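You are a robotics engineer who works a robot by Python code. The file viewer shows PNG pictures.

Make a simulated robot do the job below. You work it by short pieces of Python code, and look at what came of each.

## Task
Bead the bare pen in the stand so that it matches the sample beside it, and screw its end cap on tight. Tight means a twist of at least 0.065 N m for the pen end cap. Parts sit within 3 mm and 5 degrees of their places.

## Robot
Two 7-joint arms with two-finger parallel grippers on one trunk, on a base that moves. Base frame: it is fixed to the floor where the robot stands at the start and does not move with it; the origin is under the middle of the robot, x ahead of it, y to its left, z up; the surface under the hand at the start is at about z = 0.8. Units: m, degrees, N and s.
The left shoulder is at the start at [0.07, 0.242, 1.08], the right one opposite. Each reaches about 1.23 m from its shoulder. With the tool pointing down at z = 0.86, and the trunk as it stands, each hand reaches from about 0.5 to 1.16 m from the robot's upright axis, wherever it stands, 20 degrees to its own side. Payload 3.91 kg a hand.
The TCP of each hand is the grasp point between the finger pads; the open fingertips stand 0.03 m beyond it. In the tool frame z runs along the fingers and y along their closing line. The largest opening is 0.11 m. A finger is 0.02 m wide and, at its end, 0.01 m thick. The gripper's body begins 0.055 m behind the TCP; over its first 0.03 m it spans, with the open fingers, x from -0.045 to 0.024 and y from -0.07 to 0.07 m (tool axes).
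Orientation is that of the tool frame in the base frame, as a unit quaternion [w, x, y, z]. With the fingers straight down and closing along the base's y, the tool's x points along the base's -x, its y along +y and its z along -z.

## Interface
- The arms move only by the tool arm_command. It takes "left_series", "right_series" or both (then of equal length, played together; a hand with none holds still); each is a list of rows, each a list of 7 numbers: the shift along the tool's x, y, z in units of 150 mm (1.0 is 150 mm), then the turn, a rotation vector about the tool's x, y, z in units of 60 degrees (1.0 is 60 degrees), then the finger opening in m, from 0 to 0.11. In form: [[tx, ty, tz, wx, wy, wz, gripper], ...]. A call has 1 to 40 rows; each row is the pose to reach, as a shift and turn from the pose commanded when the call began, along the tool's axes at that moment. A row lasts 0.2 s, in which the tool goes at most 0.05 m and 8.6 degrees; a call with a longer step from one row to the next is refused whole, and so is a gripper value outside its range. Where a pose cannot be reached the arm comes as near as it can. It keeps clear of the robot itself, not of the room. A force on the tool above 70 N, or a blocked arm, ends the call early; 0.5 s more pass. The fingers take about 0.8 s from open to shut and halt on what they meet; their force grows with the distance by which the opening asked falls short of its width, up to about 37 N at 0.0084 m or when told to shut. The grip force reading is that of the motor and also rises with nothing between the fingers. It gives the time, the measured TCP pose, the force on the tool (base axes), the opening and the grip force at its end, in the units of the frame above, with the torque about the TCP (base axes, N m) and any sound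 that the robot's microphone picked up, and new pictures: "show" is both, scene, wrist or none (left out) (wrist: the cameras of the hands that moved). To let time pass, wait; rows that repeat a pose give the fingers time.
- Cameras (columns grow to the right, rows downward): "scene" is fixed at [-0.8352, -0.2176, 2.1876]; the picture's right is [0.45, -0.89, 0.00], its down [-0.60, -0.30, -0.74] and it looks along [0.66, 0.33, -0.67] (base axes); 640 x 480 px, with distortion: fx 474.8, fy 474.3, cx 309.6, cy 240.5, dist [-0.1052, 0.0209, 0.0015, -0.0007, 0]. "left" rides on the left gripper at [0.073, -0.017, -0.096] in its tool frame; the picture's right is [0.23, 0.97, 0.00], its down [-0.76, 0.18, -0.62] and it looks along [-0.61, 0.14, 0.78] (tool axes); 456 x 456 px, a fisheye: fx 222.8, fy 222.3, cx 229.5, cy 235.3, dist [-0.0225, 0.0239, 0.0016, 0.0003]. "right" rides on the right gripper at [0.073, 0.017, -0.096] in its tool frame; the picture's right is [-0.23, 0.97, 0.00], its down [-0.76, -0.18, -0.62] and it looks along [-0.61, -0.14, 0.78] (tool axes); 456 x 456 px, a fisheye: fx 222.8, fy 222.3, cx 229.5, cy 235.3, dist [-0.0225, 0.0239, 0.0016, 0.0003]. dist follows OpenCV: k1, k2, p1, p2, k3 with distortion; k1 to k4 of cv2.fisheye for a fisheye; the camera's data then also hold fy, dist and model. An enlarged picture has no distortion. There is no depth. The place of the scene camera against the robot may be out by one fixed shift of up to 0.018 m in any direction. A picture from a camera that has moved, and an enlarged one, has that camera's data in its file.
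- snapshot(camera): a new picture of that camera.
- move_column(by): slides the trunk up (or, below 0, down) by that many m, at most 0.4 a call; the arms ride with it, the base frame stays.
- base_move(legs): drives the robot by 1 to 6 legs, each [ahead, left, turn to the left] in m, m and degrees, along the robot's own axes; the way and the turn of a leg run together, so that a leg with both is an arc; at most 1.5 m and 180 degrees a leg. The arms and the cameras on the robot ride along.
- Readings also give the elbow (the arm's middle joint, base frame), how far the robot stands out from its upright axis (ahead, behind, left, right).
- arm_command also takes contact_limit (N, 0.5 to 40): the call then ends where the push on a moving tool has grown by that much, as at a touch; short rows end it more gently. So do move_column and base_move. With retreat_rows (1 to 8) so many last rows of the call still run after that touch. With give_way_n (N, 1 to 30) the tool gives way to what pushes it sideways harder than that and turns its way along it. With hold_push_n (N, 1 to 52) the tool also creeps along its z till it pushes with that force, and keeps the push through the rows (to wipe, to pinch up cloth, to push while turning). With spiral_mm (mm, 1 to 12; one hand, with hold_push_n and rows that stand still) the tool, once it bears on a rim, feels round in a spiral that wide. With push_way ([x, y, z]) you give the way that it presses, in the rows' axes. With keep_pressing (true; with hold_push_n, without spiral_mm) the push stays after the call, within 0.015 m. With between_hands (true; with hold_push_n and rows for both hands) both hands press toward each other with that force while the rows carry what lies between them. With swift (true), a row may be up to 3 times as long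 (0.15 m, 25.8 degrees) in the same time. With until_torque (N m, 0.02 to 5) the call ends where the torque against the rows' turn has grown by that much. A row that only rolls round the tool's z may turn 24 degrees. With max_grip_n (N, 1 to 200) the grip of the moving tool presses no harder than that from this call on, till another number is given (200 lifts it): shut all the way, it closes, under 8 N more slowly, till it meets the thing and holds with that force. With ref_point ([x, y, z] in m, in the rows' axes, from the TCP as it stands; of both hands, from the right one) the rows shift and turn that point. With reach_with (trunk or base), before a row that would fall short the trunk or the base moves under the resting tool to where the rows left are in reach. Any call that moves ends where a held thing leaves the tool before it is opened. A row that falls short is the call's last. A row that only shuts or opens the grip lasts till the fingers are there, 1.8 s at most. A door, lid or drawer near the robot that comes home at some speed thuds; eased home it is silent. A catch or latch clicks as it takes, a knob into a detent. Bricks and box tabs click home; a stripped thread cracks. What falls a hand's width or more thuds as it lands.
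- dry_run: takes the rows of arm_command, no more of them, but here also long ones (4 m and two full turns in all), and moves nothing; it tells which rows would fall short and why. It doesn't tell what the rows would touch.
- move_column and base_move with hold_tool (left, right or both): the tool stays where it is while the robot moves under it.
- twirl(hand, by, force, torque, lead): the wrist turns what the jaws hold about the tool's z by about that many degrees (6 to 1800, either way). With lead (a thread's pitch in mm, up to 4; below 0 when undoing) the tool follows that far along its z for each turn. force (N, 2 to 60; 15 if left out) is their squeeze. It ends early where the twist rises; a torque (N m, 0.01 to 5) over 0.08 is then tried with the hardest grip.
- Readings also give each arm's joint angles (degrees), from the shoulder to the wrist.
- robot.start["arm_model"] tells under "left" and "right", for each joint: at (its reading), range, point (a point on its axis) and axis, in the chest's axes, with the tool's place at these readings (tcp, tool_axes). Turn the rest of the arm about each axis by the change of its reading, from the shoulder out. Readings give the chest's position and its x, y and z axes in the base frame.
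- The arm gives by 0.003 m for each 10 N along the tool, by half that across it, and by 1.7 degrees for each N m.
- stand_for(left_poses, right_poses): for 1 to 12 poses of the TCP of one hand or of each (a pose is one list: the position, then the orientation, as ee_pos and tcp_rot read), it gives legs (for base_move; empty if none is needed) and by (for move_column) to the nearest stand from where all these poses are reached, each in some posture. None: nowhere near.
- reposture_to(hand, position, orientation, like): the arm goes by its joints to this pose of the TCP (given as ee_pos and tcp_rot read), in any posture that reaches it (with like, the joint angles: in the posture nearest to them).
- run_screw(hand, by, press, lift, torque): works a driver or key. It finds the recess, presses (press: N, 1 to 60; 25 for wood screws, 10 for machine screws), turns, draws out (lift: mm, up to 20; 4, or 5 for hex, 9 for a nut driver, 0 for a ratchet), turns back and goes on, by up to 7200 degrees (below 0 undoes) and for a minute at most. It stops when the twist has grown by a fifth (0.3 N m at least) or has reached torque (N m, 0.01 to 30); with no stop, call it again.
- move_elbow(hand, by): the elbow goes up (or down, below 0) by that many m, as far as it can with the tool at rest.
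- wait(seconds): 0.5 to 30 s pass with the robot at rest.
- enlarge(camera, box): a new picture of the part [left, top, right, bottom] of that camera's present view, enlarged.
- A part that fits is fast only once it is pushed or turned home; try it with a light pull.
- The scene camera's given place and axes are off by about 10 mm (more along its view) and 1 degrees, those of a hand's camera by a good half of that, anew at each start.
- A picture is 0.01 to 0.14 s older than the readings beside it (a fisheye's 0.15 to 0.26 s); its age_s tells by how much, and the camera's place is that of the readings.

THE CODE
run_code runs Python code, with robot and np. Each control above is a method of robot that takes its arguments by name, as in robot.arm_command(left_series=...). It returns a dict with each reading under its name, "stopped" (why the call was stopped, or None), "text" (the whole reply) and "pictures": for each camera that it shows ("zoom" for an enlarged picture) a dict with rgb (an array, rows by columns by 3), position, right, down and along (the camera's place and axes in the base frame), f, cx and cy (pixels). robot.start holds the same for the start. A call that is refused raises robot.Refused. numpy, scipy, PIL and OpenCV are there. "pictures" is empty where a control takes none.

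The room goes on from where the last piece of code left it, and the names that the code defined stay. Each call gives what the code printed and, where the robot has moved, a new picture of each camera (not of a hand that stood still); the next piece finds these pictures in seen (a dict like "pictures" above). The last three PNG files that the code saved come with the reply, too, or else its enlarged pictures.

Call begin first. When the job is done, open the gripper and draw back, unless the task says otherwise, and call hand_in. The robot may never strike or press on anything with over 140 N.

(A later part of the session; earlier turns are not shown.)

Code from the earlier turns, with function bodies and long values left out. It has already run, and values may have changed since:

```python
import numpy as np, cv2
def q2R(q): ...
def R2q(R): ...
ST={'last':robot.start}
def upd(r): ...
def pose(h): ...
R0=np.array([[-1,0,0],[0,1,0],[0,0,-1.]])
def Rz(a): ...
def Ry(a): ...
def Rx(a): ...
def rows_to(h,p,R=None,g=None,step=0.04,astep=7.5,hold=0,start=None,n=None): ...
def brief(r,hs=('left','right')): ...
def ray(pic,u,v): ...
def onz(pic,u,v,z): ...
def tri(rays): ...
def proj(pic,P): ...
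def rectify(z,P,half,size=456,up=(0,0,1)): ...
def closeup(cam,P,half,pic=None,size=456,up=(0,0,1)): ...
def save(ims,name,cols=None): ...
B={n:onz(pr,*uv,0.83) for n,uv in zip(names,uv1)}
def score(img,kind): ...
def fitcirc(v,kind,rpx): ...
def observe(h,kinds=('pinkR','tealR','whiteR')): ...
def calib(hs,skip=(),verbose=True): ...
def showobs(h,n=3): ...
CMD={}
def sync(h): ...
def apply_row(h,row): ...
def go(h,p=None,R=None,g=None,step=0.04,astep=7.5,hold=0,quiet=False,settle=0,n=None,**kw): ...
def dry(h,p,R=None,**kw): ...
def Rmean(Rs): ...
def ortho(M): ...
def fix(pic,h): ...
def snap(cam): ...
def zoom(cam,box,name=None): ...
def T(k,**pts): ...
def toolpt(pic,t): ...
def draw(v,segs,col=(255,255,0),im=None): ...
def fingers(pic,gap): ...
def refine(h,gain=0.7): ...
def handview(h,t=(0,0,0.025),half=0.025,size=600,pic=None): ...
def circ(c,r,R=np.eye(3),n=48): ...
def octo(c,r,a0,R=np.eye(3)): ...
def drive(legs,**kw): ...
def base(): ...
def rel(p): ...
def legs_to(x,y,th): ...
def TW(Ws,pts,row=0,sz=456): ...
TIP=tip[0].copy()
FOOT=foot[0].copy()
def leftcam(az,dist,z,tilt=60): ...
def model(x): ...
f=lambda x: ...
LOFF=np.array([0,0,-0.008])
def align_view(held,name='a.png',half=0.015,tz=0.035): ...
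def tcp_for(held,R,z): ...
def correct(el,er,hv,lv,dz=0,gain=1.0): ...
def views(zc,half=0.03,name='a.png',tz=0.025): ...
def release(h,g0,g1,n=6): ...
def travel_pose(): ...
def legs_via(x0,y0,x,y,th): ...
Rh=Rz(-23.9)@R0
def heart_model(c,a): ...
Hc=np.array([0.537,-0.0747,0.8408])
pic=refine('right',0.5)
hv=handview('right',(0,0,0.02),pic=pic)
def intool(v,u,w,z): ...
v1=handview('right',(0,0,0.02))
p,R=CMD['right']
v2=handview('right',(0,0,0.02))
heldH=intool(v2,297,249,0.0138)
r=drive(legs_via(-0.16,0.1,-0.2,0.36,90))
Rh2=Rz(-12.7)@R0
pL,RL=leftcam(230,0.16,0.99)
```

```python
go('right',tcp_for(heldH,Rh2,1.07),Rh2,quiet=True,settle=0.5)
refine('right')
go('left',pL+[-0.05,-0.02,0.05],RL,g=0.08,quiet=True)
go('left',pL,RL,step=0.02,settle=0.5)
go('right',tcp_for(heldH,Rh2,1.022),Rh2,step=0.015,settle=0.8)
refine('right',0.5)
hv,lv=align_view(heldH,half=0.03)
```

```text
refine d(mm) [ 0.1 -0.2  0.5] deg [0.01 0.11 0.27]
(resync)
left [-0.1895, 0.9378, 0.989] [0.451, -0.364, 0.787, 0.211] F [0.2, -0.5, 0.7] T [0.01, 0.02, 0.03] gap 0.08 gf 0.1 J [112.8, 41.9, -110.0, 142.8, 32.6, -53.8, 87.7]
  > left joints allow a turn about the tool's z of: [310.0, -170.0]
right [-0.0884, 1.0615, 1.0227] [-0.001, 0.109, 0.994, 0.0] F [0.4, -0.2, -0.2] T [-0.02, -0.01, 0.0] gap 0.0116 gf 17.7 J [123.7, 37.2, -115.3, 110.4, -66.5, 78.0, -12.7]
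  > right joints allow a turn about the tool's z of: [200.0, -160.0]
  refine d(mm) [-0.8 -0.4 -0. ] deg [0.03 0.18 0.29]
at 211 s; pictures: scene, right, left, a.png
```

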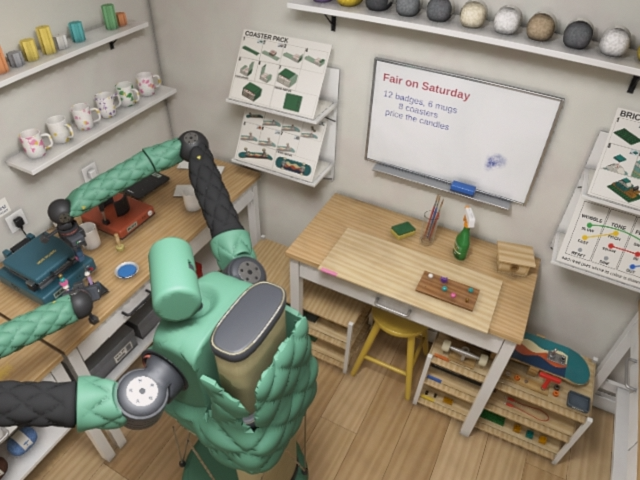

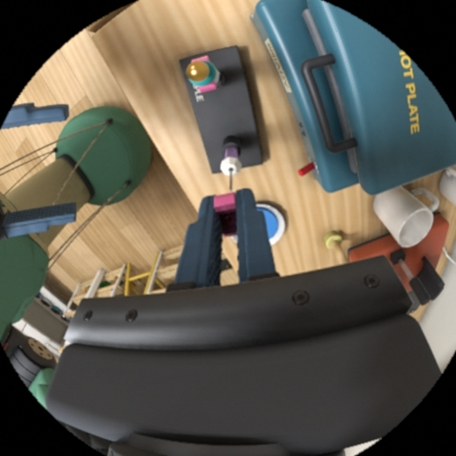

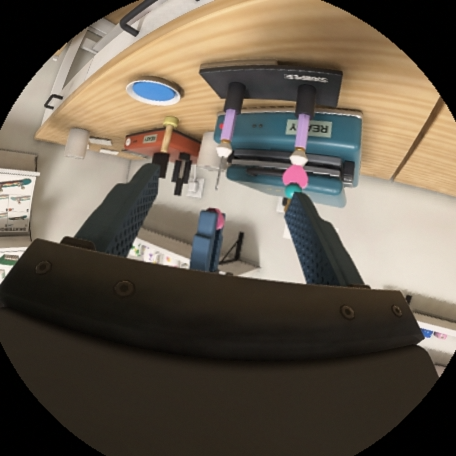

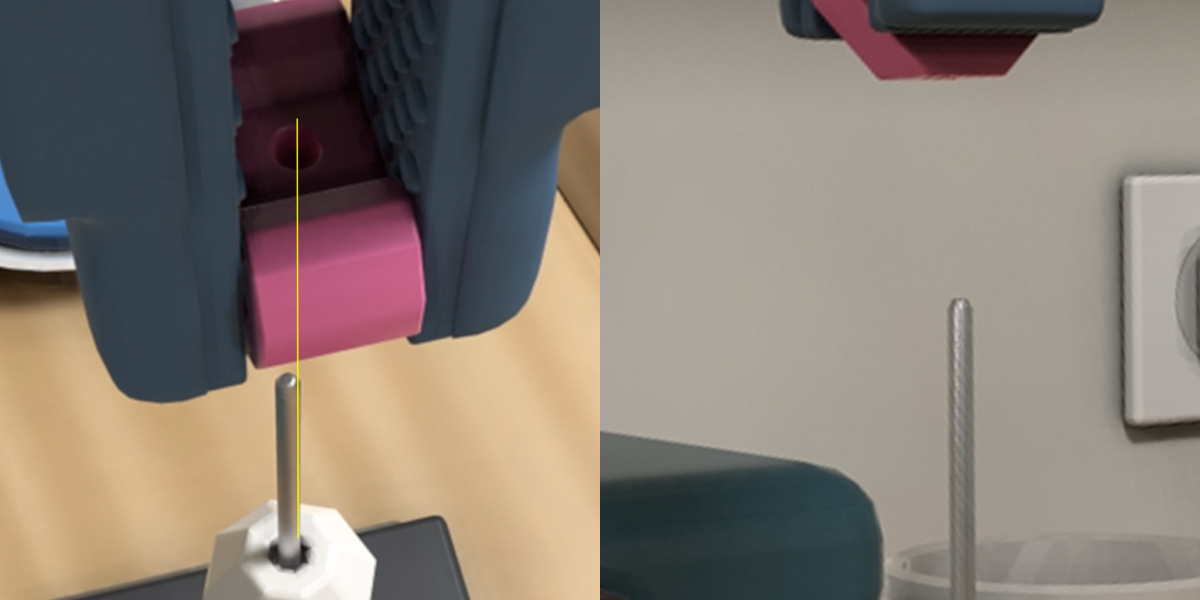

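```python
A=np.array([lv['right'][:2],hv['right'][:2]]); e=np.linalg.solve(A,[-1.85,1.0])/1000; print(e*1000)
p,R=CMD['right']; go('right',p-np.r_[e,0.018],R,step=0.004,settle=0.8)
hv,lv=align_view(heldH)
```

```text
[-2.2814  0.0237]
right [-0.0862, 1.0627, 1.0027] [-0.002, 0.109, 0.994, -0.001] F [0.5, 0.0, 0.2] T [0.03, 0.01, -0.03] gap 0.0116 gf 17.1 J [123.4, 37.1, -116.6, 110.8, -67.3, 76.5, -12.6]
  > right joints allow a turn about the tool's z of: [200.0, -160.0]
at 213 s; pictures: scene, right, a.png
```

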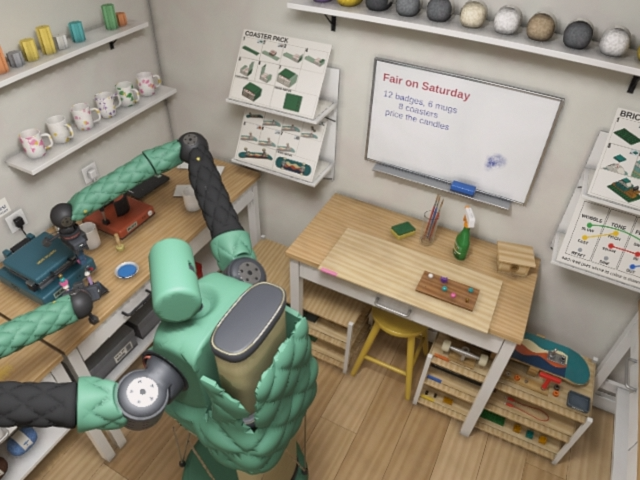

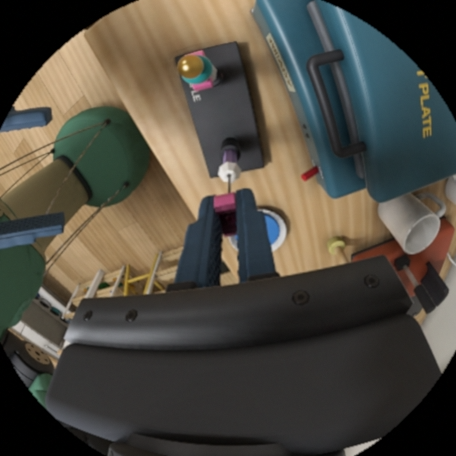

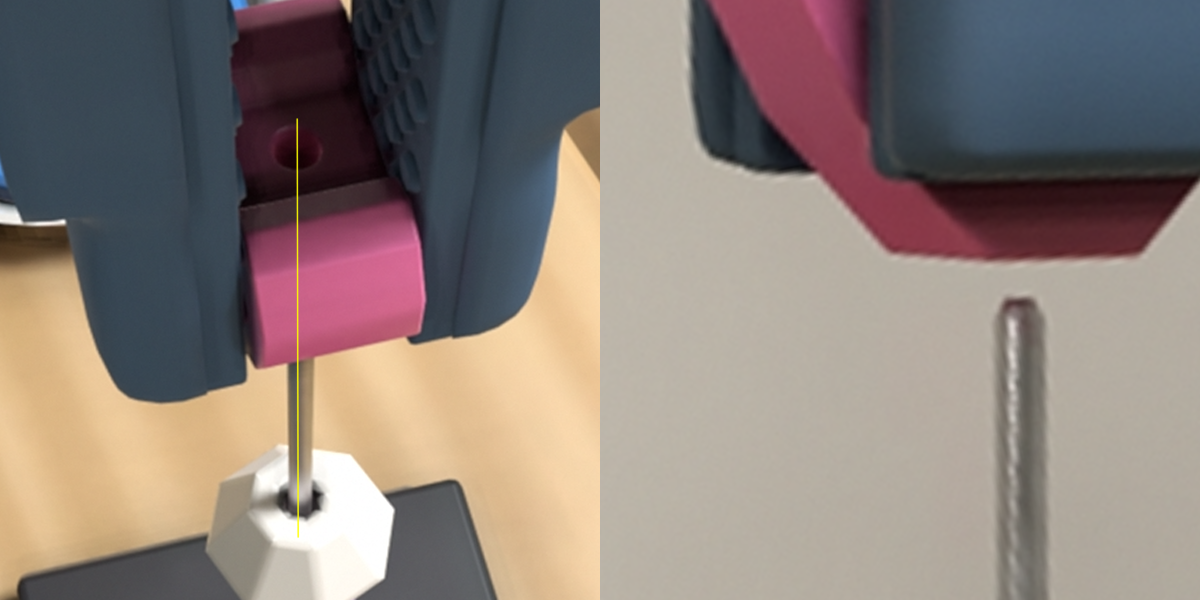

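```python
p,R=CMD['right']; print(p)
r=go('right',p+[0,0,-0.012],R,step=0.001,contact_limit=3,settle=0.5)
if not r['stopped']:
    r=go('right',[p[0],p[1],0.9635],R,step=0.0015,contact_limit=4,settle=0.6)
brief(ST['last'],('right',))
hv,lv=views(0.928,0.02)
```

```text
[-0.0851  1.0621  1.004 ]
right [-0.0857, 1.063, 0.9916] [-0.002, 0.109, 0.994, 0.0] F [-0.7, -0.5, -0.8] T [0.03, 0.05, 0.0] gap 0.0116 gf 16.9 J [122.6, 37.2, -116.8, 111.2, -68.2, 75.8, -12.2]
  > right joints allow a turn about the tool's z of: [200.0, -160.0]
right [-0.0863, 1.0607, 0.9618] [-0.002, 0.109, 0.994, 0.0] F [-0.7, -0.3, 0.4] T [-0.03, 0.0, 0.04] gap 0.0116 gf 17.4 J [121.1, 37.0, -118.1, 112.0, -70.2, 73.7, -11.4]
  > right joints allow a turn about the tool's z of: [200.0, -160.0]
right [-0.0864, 1.0606, 0.9618] [-0.002, 0.109, 0.994, 0.0] F [0.0, 0.3, -0.1] T [0.03, -0.01, 0.0] gap 0.0116 gf 17.0 J [121.1, 37.0, -118.1, 112.0, -70.2, 73.7, -11.4]
tool [-0.0864  1.061   0.9626]
at 222 s; pictures: scene, right, a.png
```

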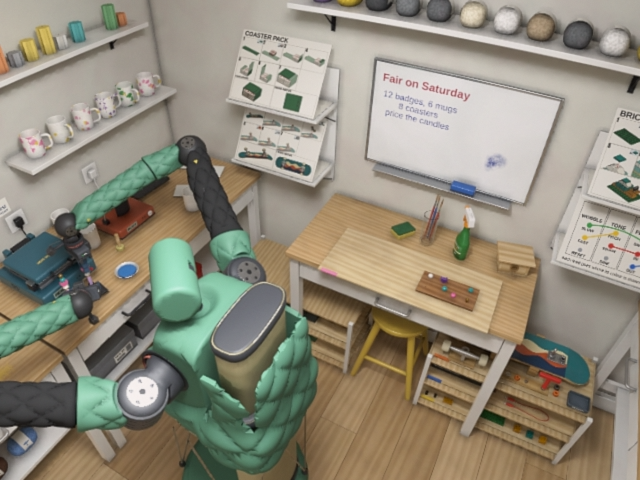

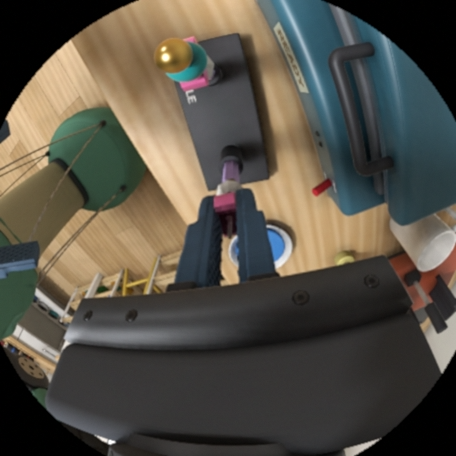

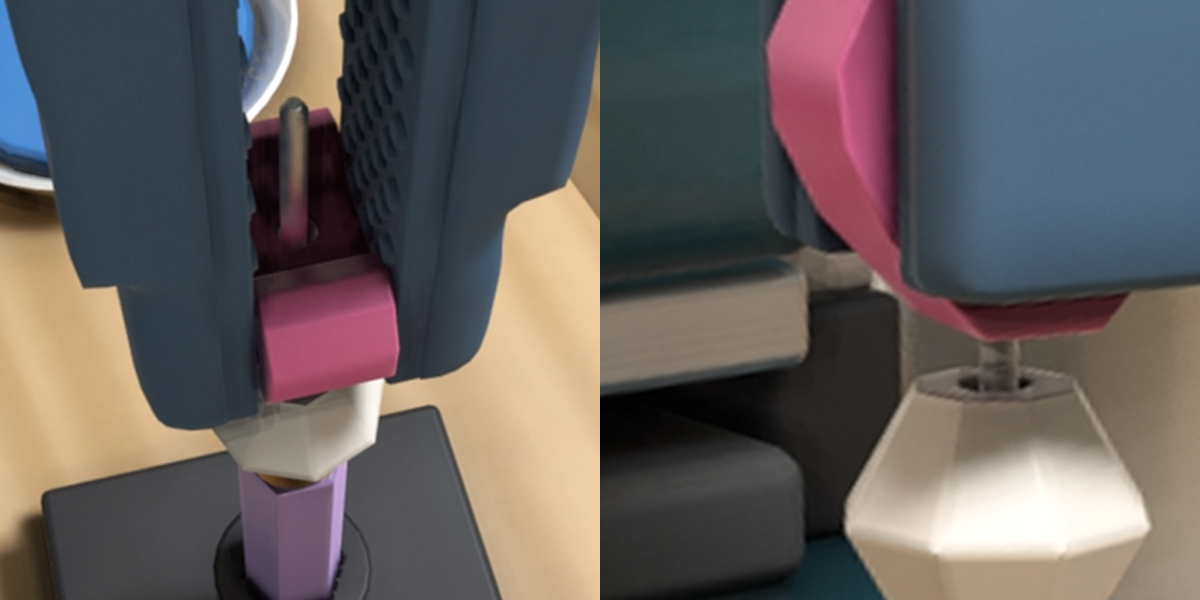

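```python
p,R=CMD['right']
r=go('right',p+[0,0.0005,-0.0042],R,step=0.0005,contact_limit=2,settle=0.6)
brief(ST['last'],('right',))
hv,lv=views(0.928,0.02,name='b.png')
if ST['last']['right_ft_force'][2]<8:
    release('right',0.012,0.03)
    p,R=CMD['right']
    go('right',[p[0],p[1],1.02],R,step=0.015,contact_limit=5,settle=0.6)
pr=snap('right'); pl=snap('left')
save([closeup('right',FOOT+[0,0,0.03],0.03,pr,size=600),closeup('left',FOOT+[0,0,0.03]+LOFF,0.035,pl,size=600)],'a.png')
```

```text
right [-0.0858, 1.0623, 0.9582] [-0.002, 0.109, 0.994, 0.0] F [-0.4, -0.2, -0.7] T [0.0, -0.01, 0.0] gap 0.0116 gf 17.4 J [120.7, 37.0, -118.2, 112.0, -70.5, 73.5, -11.4]
  > right joints allow a turn about the tool's z of: [200.0, -160.0]
right [-0.0858, 1.0623, 0.9583] [-0.002, 0.109, 0.994, 0.0] F [1.1, -0.1, -0.6] T [0.03, 0.05, 0.03] gap 0.0116 gf 17.2 J [120.7, 37.0, -118.2, 112.0, -70.5, 73.5, -11.4]
tool [-0.0863  1.0622  0.9587]
right [-0.0863, 1.0622, 0.9581] [-0.001, 0.111, 0.994, -0.002] F [0.5, 0.9, 0.5] T [-0.01, 0.01, -0.02] gap 0.0306 gf 0.1 J [120.7, 37.0, -118.1, 111.9, -70.3, 73.7, -11.1]
  > right joints allow a turn about the tool's z of: [200.0, -160.0]
right [-0.0858, 1.0621, 1.0189] [-0.001, 0.111, 0.994, -0.002] F [0.6, 0.3, 0.7] T [-0.03, 0.0, 0.02] gap 0.0306 gf 0.0 J [123.9, 37.3, -115.7, 110.4, -66.3, 77.8, -12.6]
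  > right joints allow a turn about the tool's z of: [200.0, -160.0]
at 230 s; pictures: scene, right, b.png, a.png
```

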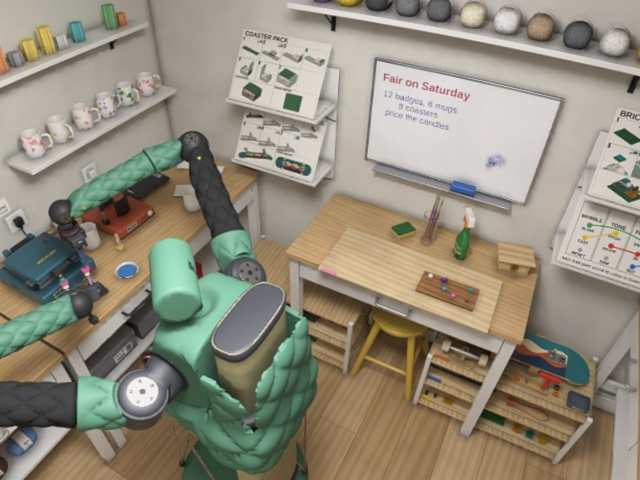

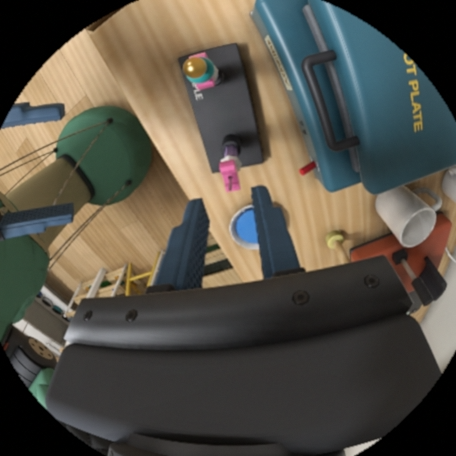

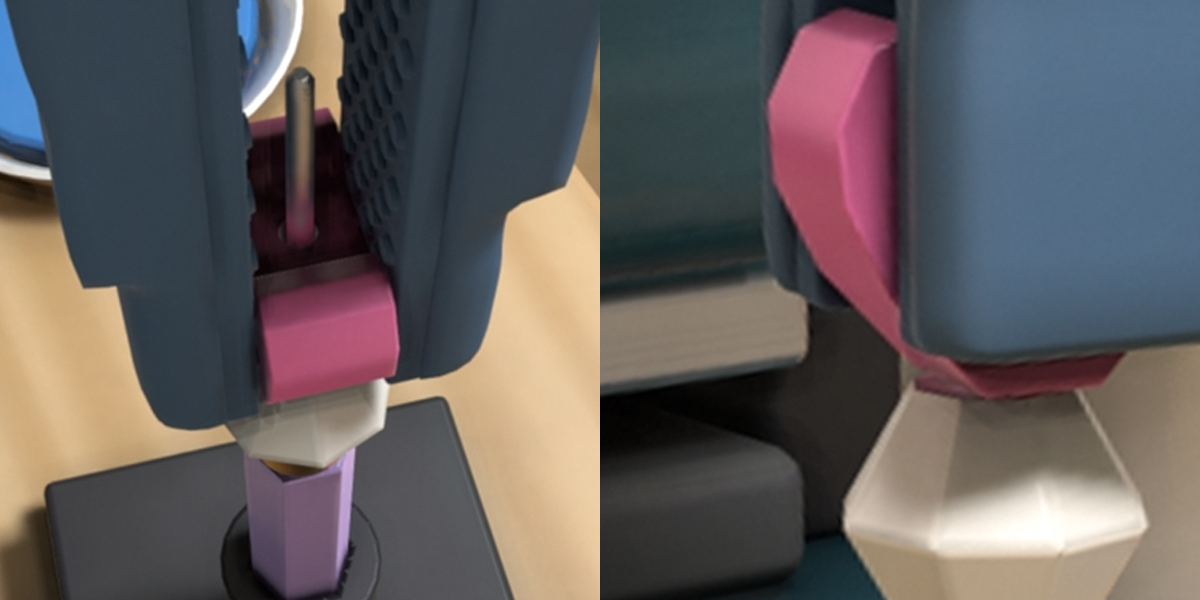

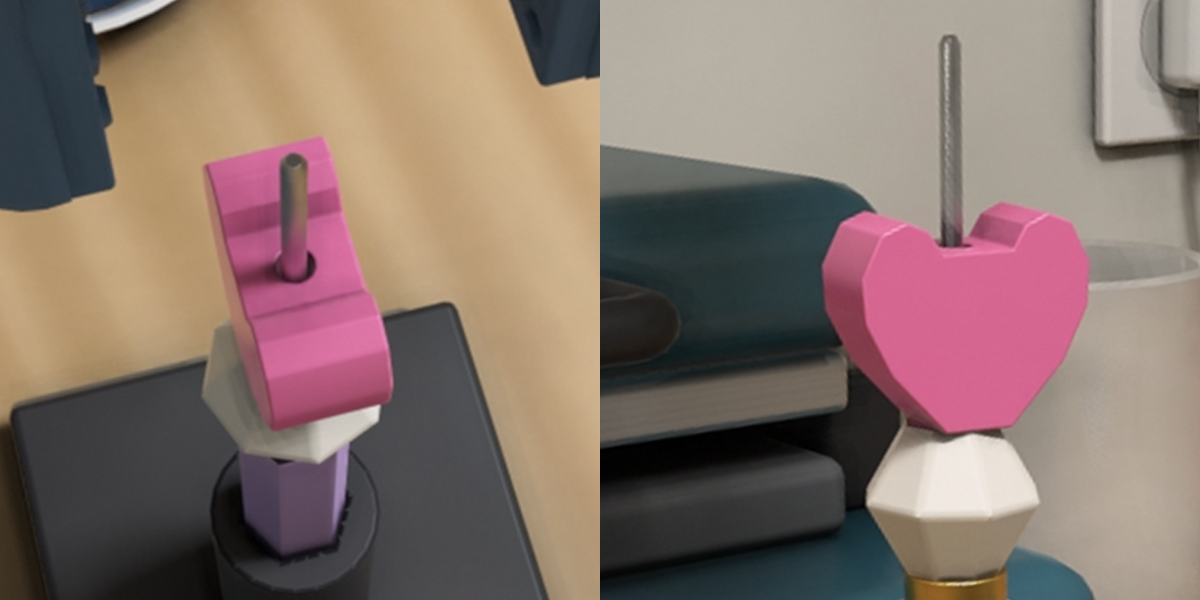

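```python
travel_pose()
r=drive(legs_via(-0.16,0.1,-0.03,0.02,0))
go('right',[0.60,-0.16,0.93],R0,g=0.036,settle=0.8,quiet=True); pic=refine('right',0.6)
va=closeup('right',B['tealR'],0.035,pic,size=500,up=(1,0,0)); vb=closeup('right',B['cap'],0.035,pic,size=500,up=(1,0,0))
save([draw(va,[circ(B['tealR'],0.01)]),draw(vb,[circ(B['cap'],0.007)])],'a.png')
```

```text
(resync)
[-0.8909, 0.6232, 1.2987] [0.4329, 0.7487, 1.262] [0.632, 0.27, 0.784, 0.715]
left [0.5325, 0.3057, 1.1495] [-0.003, 0.002, 1.0, -0.001] F [0.5, 0.0, -0.3] T [0.01, 0.02, -0.01] gap 0.08 gf 0.1 J [143.4, 59.4, -117.7, 123.7, 121.7, -92.8, 58.4]
right [0.5507, -0.1409, 1.0885] [-0.002, 0.001, 1.0, 0.0] F [-0.1, -0.1, -0.2] T [0.0, -0.01, -0.01] gap 0.0306 gf 0.0 J [122.4, 49.7, -100.1, 124.5, -64.9, 90.6, -106.9]
[-0.0299, 0.022, 0.3] [0.2387, 0.715, 1.3008] [0.3643, -0.6079, 1.2626] [0.633, 0.27, 0.783, 0.715]
  refine d(mm) [ 0.8 -2.5 -0.2] deg [-0.06  0.14 -0.08]
at 250 s; pictures: scene, right, left, a.png
```

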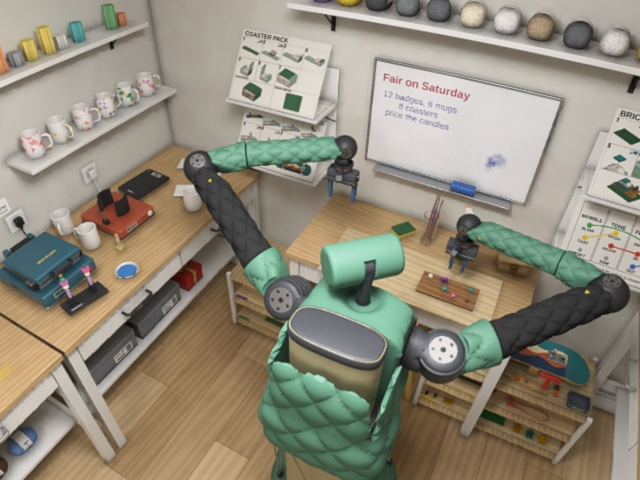

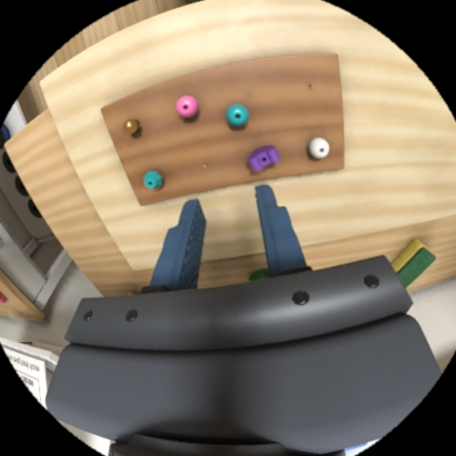

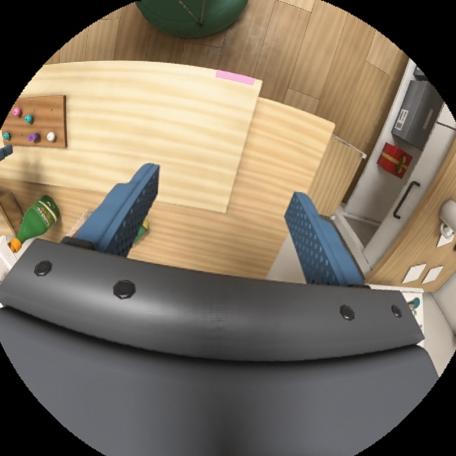

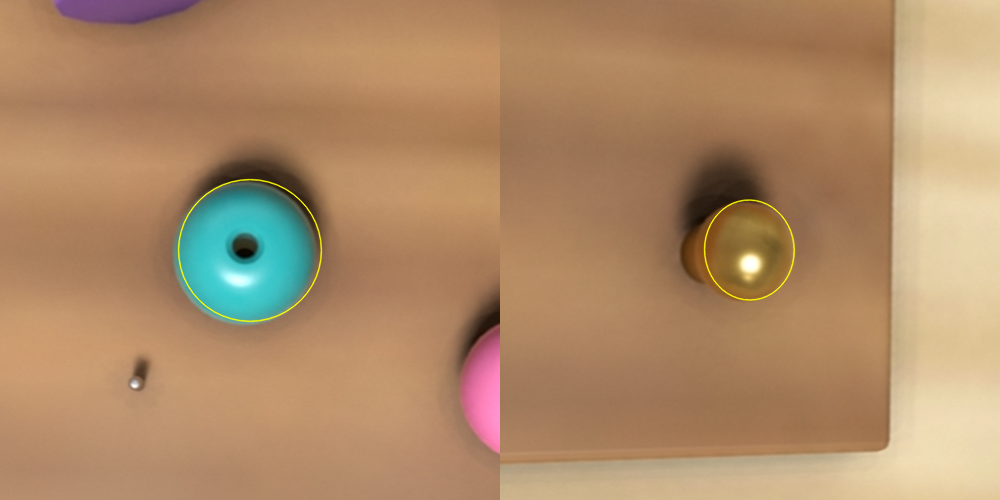

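```python
c=B['tealR']
go('right',[c[0],c[1],0.875],R0,g=0.032,step=0.015,hold=2,settle=0.6,quiet=True)
refine('right',0.5)
go('right',[c[0],c[1],0.8535],R0,step=0.005,settle=0.6,contact_limit=4)
pic=refine('right',0.5)
hv=handview('right',(0,0,0.024),pic=pic,half=0.02,size=480)
cc,rr,e=fitcirc(hv,'tealR',120); print(cc,rr,e,'dist',0.01/np.sin(np.arctan(rr/hv['f'])))
print(hv['tool'][0],hv['tool'][1].T@(c-hv['tool'][0]),intool(hv,*cc,hv['tool'][0][2]-0.829))
save([draw(hv,fingers(hv,0.032))],'a.png')
```

```text
refine d(mm) [-0.1 -1.1 -0.3] deg [ 0.11 -0.24 -0.08]
right [0.5546, -0.1452, 0.8531] [0.002, 0.001, 1.0, 0.001] F [-0.4, 0.3, -0.2] T [0.03, -0.02, 0.03] gap 0.0324 gf 0.1 J [106.3, 50.3, -110.7, 129.9, -87.8, 76.9, -102.4]
  > right joints allow a turn about the tool's z of: [270.0, -60.0]
  refine d(mm) [-0.2  0.2 -0.5] deg [ 0.12 -0.24 -0.06]
[238.1061 238.5787] 119.53522405250236 0.5030826207144301 dist 0.1436567188968996
[ 0.5543 -0.1454  0.853 ] [-0.0001 -0.0003  0.024 ] [-0.0001  0.0001  0.024 ]
at 254 s; pictures: scene, right, a.png
```

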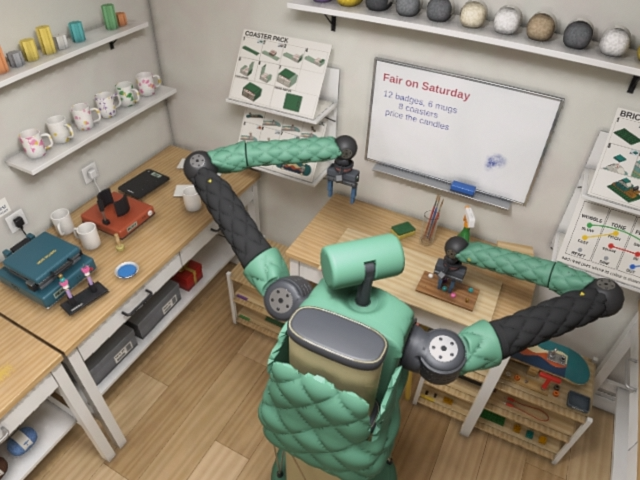

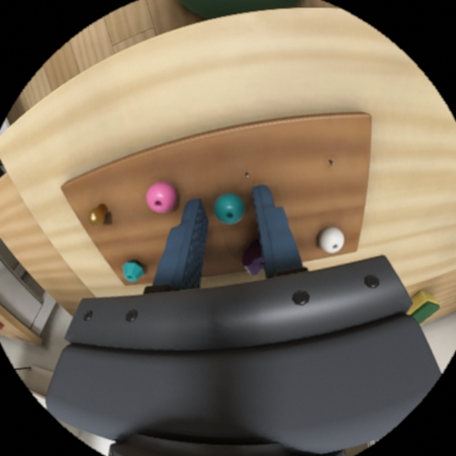

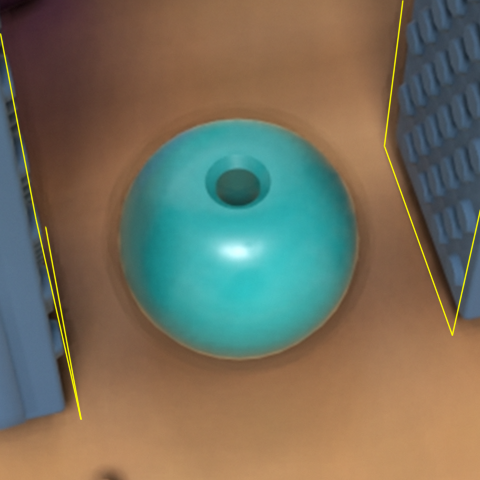

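```python
go('right',g=0.022,hold=2,quiet=True)
go('right',g=0.0,hold=3,max_grip_n=20,settle=0.6)
v1=handview('right',(0,0,0.024),half=0.02,size=480)
p,R=CMD['right']
r=go('right',p+[0,0,0.012],step=0.003,contact_limit=5,quiet=True)
if not r['stopped']: go('right',p+[0,0,0.06],step=0.02,settle=0.6)
v2=handview('right',(0,0,0.024),half=0.02,size=480)
save([hv,v1,v2],'a.png')
```

```text
right [0.5549, -0.1447, 0.8535] [0.001, 0.001, 1.0, 0.001] F [0.2, -0.3, 0.8] T [0.02, 0.01, -0.01] gap 0.0187 gf 18.0 J [106.2, 50.2, -110.7, 129.7, -87.5, 77.1, -102.5]
  > right joints allow a turn about the tool's z of: [270.0, -60.0]
right [0.5543, -0.1441, 0.9145] [0.001, 0.001, 1.0, 0.001] F [-0.5, 0.5, -0.3] T [0.04, -0.01, 0.02] gap 0.0187 gf 18.1 J [111.0, 50.6, -108.3, 129.5, -81.3, 80.2, -103.8]
  > right joints allow a turn about the tool's z of: [280.0, -60.0]
at 260 s; pictures: scene, right, a.png
```

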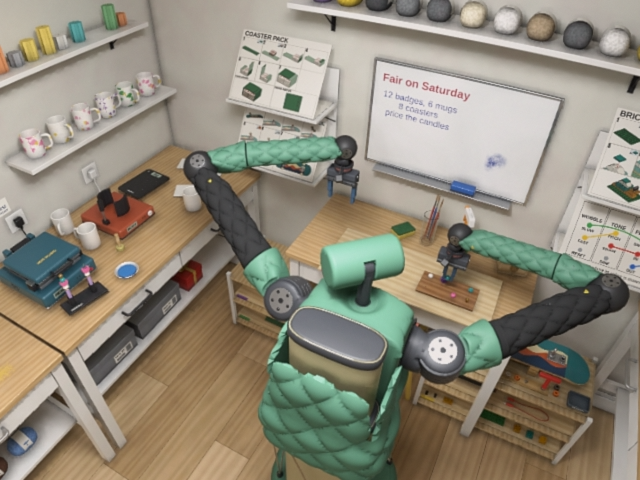

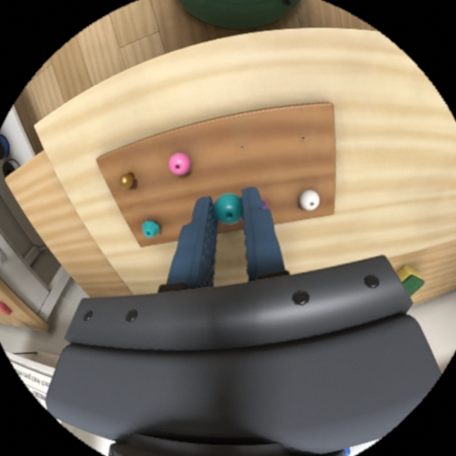

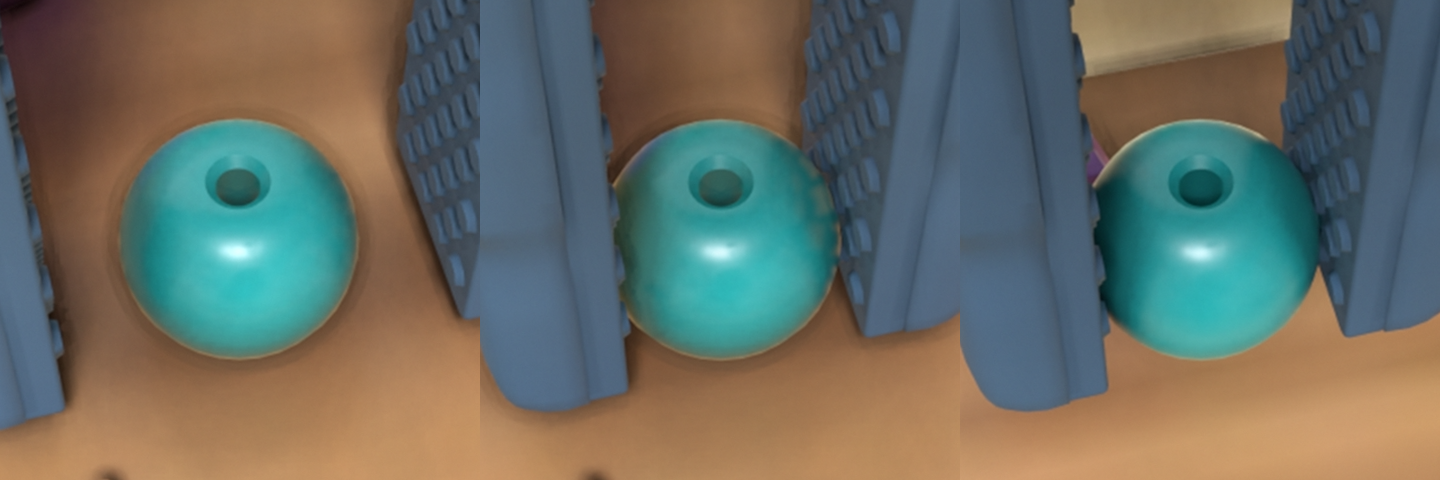

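```python
heldT=intool(v2,240.5,239,0.024); print(heldT)
travel_pose()
r=drive(legs_via(-0.16,0.1,-0.2,0.35,90))
go('right',tcp_for(heldT,Rh2,1.07),Rh2,quiet=True,settle=0.5)
refine('right')
pL,RL=leftcam(222,0.16,0.985)
go('left',pL+[-0.04,0.0,0.06],RL,g=0.08,quiet=True)
go('left',pL,RL,step=0.02,settle=0.5)
go('right',tcp_for(heldT,Rh2,1.018),Rh2,step=0.015,settle=0.8)
refine('right',0.5)
hv,lv=align_view(heldT,half=0.03)
```

```text
[-0.     -0.0001  0.024 ]
[0.2364, 0.7138, 1.3008] [0.3636, -0.6115, 1.2586] [0.633, 0.27, 0.784, 0.718]
left [-0.4701, 0.9105, 1.1498] [0.001, -0.705, 0.709, 0.001] F [0.1, -0.7, -0.1] T [-0.01, 0.0, 0.0] gap 0.08 gf 0.1 J [143.7, 59.5, -117.6, 124.3, 121.5, -92.7, 59.3]
right [-0.0192, 0.9269, 1.0927] [0.001, -0.707, 0.707, -0.001] F [-0.4, 0.3, 0.2] T [0.02, -0.05, 0.0] gap 0.0187 gf 17.9 J [121.9, 50.3, -99.4, 124.6, -65.1, 91.3, -107.5]
[-0.1952, 0.3511, 89.4] [-0.8818, 0.6229, 1.2997] [0.4472, 0.7365, 1.2566] [0.631, 0.27, 0.784, 0.718]
  refine d(mm) [-1.2  1.1 -0.6] deg [ 0.06 -0.06 -0.03]
left [-0.205, 0.9549, 0.9835] [0.466, -0.311, 0.809, 0.18] F [-0.2, 0.2, -0.3] T [0.0, -0.01, 0.02] gap 0.08 gf 0.1 J [109.5, 48.8, -108.4, 140.3, 36.8, -42.5, 73.8]
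  > left joints allow a turn about the tool's z of: [300.0, -180.0]
right [-0.0847, 1.0646, 1.017] [-0.001, 0.111, 0.994, 0.001] F [-0.2, -0.1, -1.1] T [0.03, -0.02, 0.0] gap 0.0187 gf 17.8 J [122.8, 35.8, -114.9, 109.1, -66.8, 77.9, -12.7]
  > right joints allow a turn about the tool's z of: [200.0, -160.0]
  refine d(mm) [ 1.   2.3 -1. ] deg [ 0.05 -0.01 -0.03]
at 282 s; pictures: scene, right, left, a.png
```

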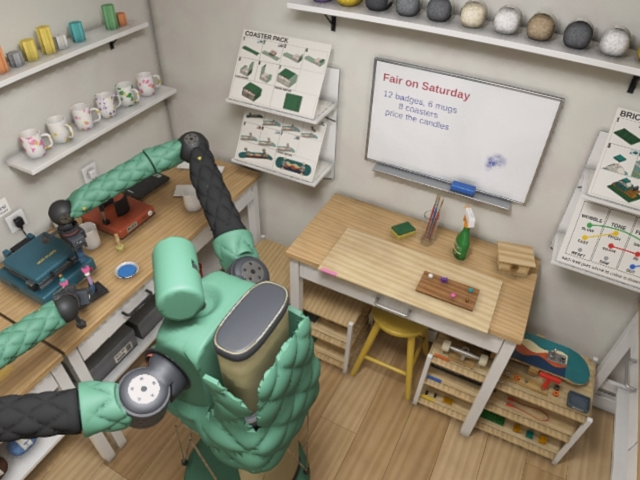

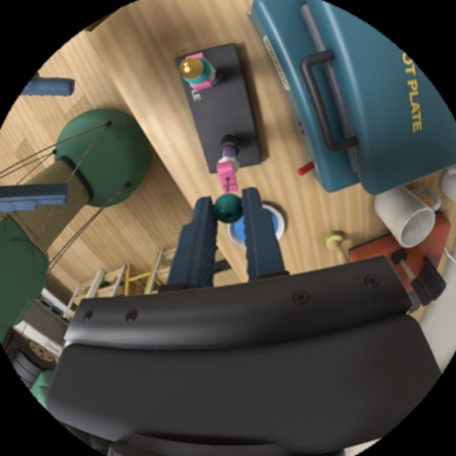

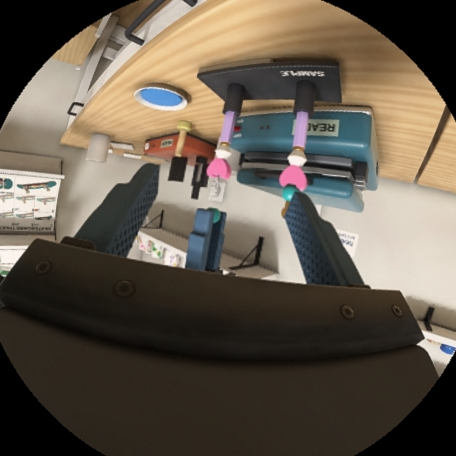

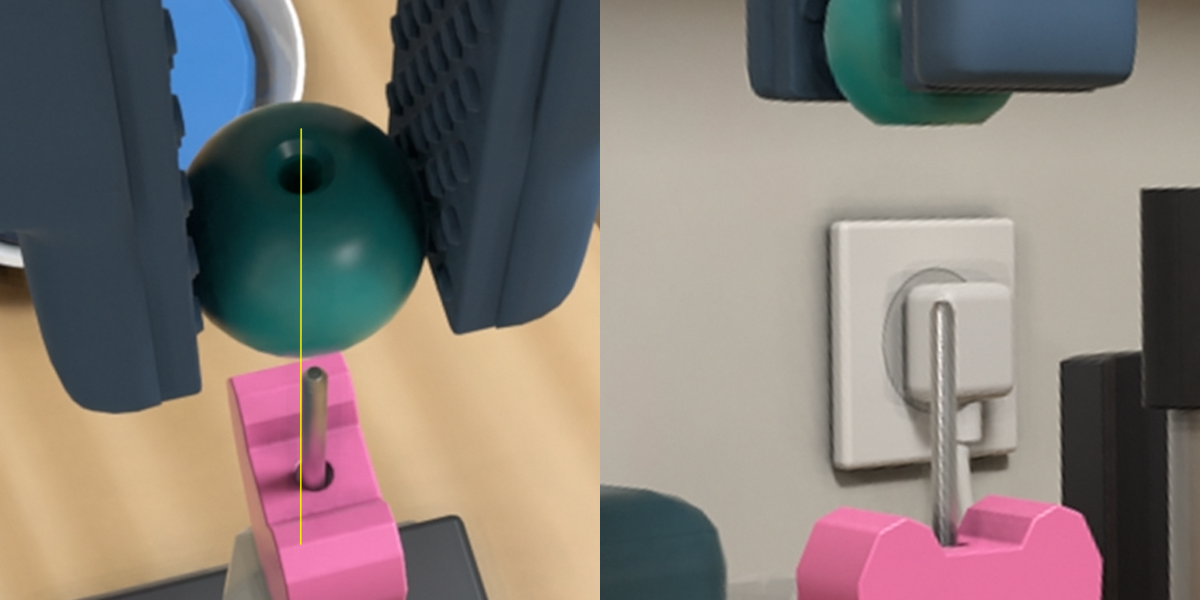

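```python
A=np.array([lv['right'][:2],hv['right'][:2]]); e=np.linalg.solve(A,[-1.3,-1.35])/1000; print(e*1000)
p,R=CMD['right']; go('right',p-np.r_[e,0.014],R,step=0.003,settle=0.8)
hv,lv=align_view(heldT)
```

```text
[-0.2221  1.6267]
right [-0.0847, 1.0602, 1.0043] [-0.001, 0.111, 0.994, 0.001] F [0.7, 0.7, -0.3] T [0.01, 0.0, -0.01] gap 0.0187 gf 17.7 J [122.1, 36.1, -115.2, 109.9, -67.7, 77.1, -12.1]
  > right joints allow a turn about the tool's z of: [200.0, -160.0]
at 284 s; pictures: scene, right, a.png
```

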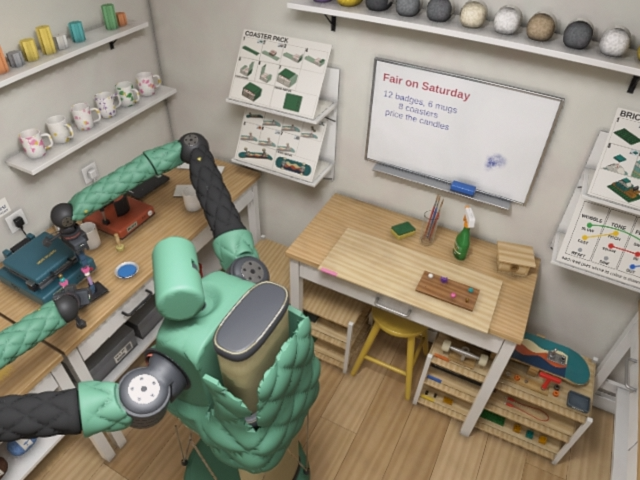

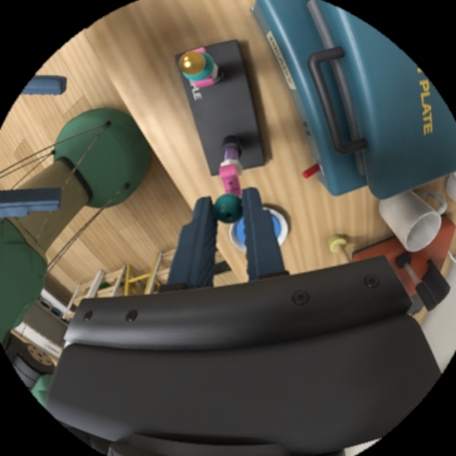

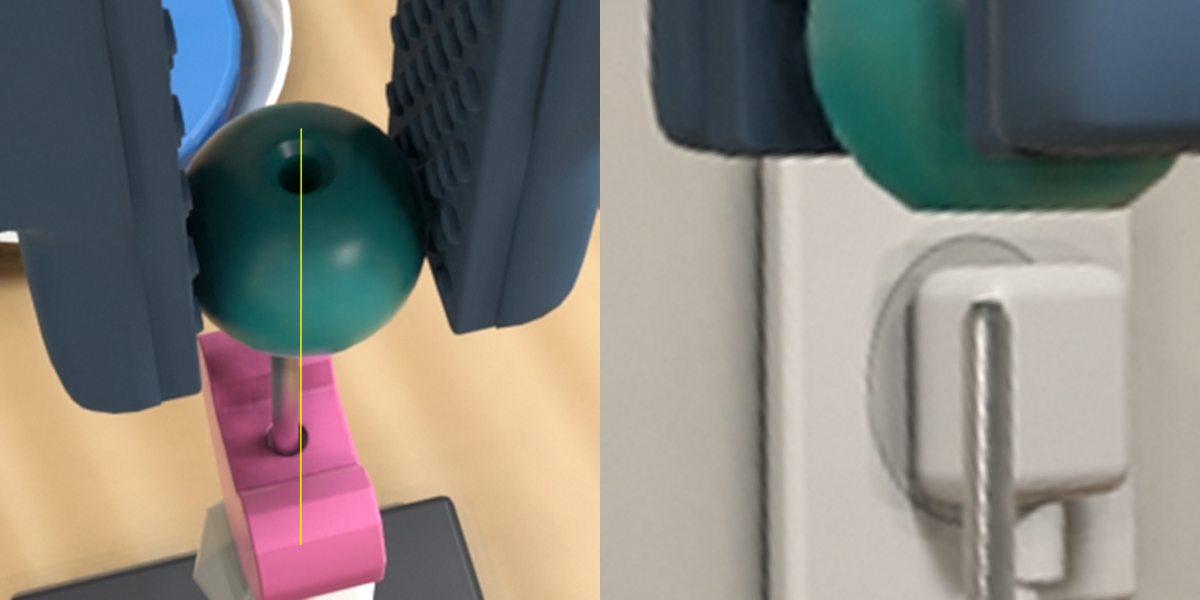

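```python
correct(1.6,1.4,hv,lv,dz=-0.002,gain=0.8)
hv,lv=align_view(heldT)
```

```text
err mm [ 0.4661 -1.8067]
right [-0.0866, 1.0636, 1.0012] [-0.001, 0.111, 0.994, 0.001] F [0.1, -0.3, -0.4] T [0.02, 0.01, 0.0] gap 0.0187 gf 18.3 J [121.9, 35.9, -115.2, 109.7, -67.9, 77.0, -12.1]
  > right joints allow a turn about the tool's z of: [200.0, -160.0]
at 286 s; pictures: scene, a.png
```

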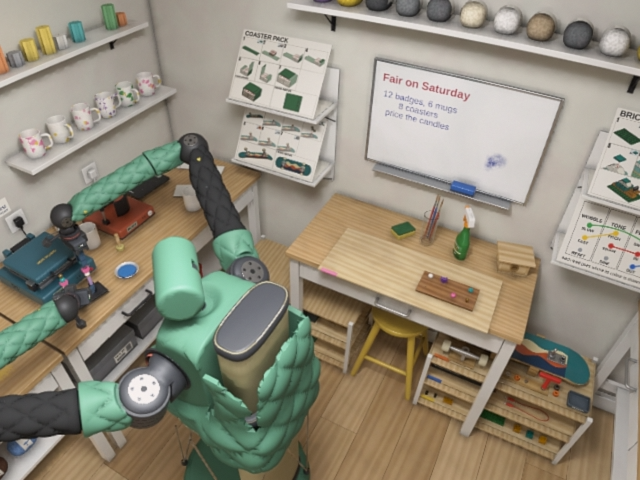

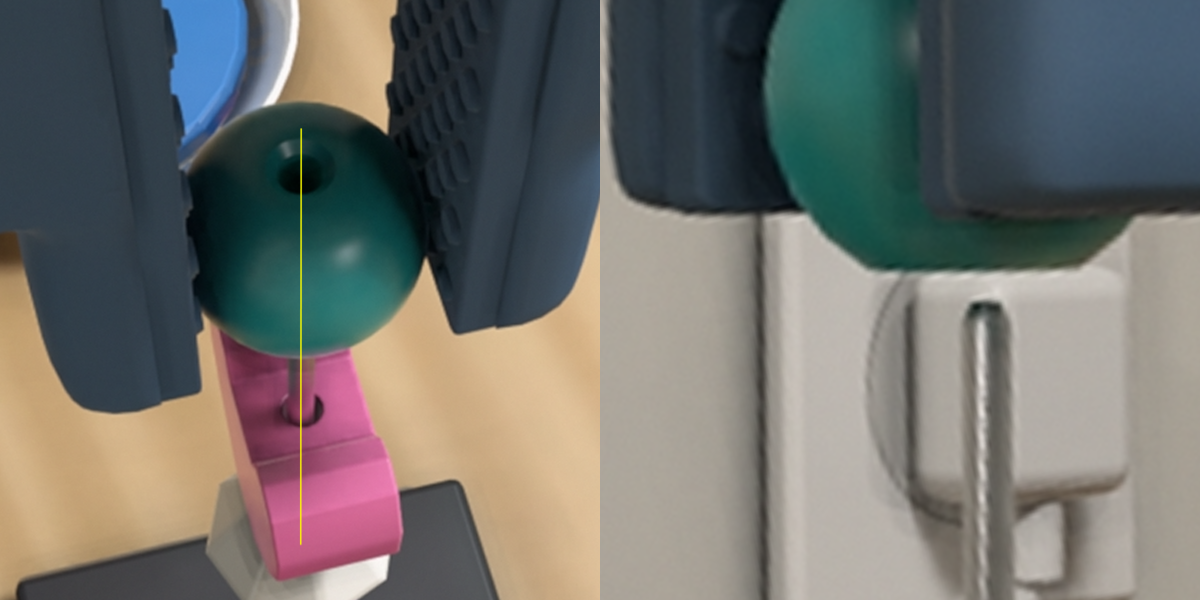

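```python
A=np.array([lv['right'][:2],hv['right'][:2]]); e=np.linalg.solve(A,[-0.65,0])/1000*0.6; print(e*1000)
p,R=CMD['right']; z0=p[2]
go('right',p-np.r_[e,0],R,n=1,quiet=True)
p,R=CMD['right']
r=go('right',p+[0,0,-0.010],R,step=0.001,contact_limit=3,settle=0.5)
if not r['stopped']:
    r=go('right',[p[0],p[1],z0-0.023],R,step=0.001,contact_limit=4,settle=0.6)
brief(ST['last'],('right',))
hv,lv=views(0.948,0.02)
```

```text
[-0.365   0.1852]
right [-0.0868, 1.0631, 0.9924] [-0.001, 0.111, 0.994, 0.001] F [-0.5, 0.0, 0.5] T [0.0, -0.01, 0.01] gap 0.0187 gf 17.8 J [121.3, 35.9, -115.5, 109.9, -68.6, 76.5, -11.9]
  > right joints allow a turn about the tool's z of: [200.0, -160.0]
right [-0.0859, 1.0631, 0.9784] [-0.001, 0.111, 0.994, 0.001] F [-0.1, -0.5, 0.4] T [-0.05, 0.02, -0.03] gap 0.0187 gf 18.3 J [120.9, 35.7, -116.3, 110.3, -69.2, 75.4, -11.6]
  > right joints allow a turn about the tool's z of: [200.0, -160.0]
right [-0.0859, 1.063, 0.9787] [-0.001, 0.111, 0.994, 0.001] F [-0.1, -0.1, 0.6] T [-0.01, 0.01, -0.02] gap 0.0187 gf 17.8 J [120.9, 35.8, -116.3, 110.3, -69.2, 75.4, -11.6]
tool [-0.0856  1.0623  0.979 ]
at 293 s; pictures: scene, right, a.png
```

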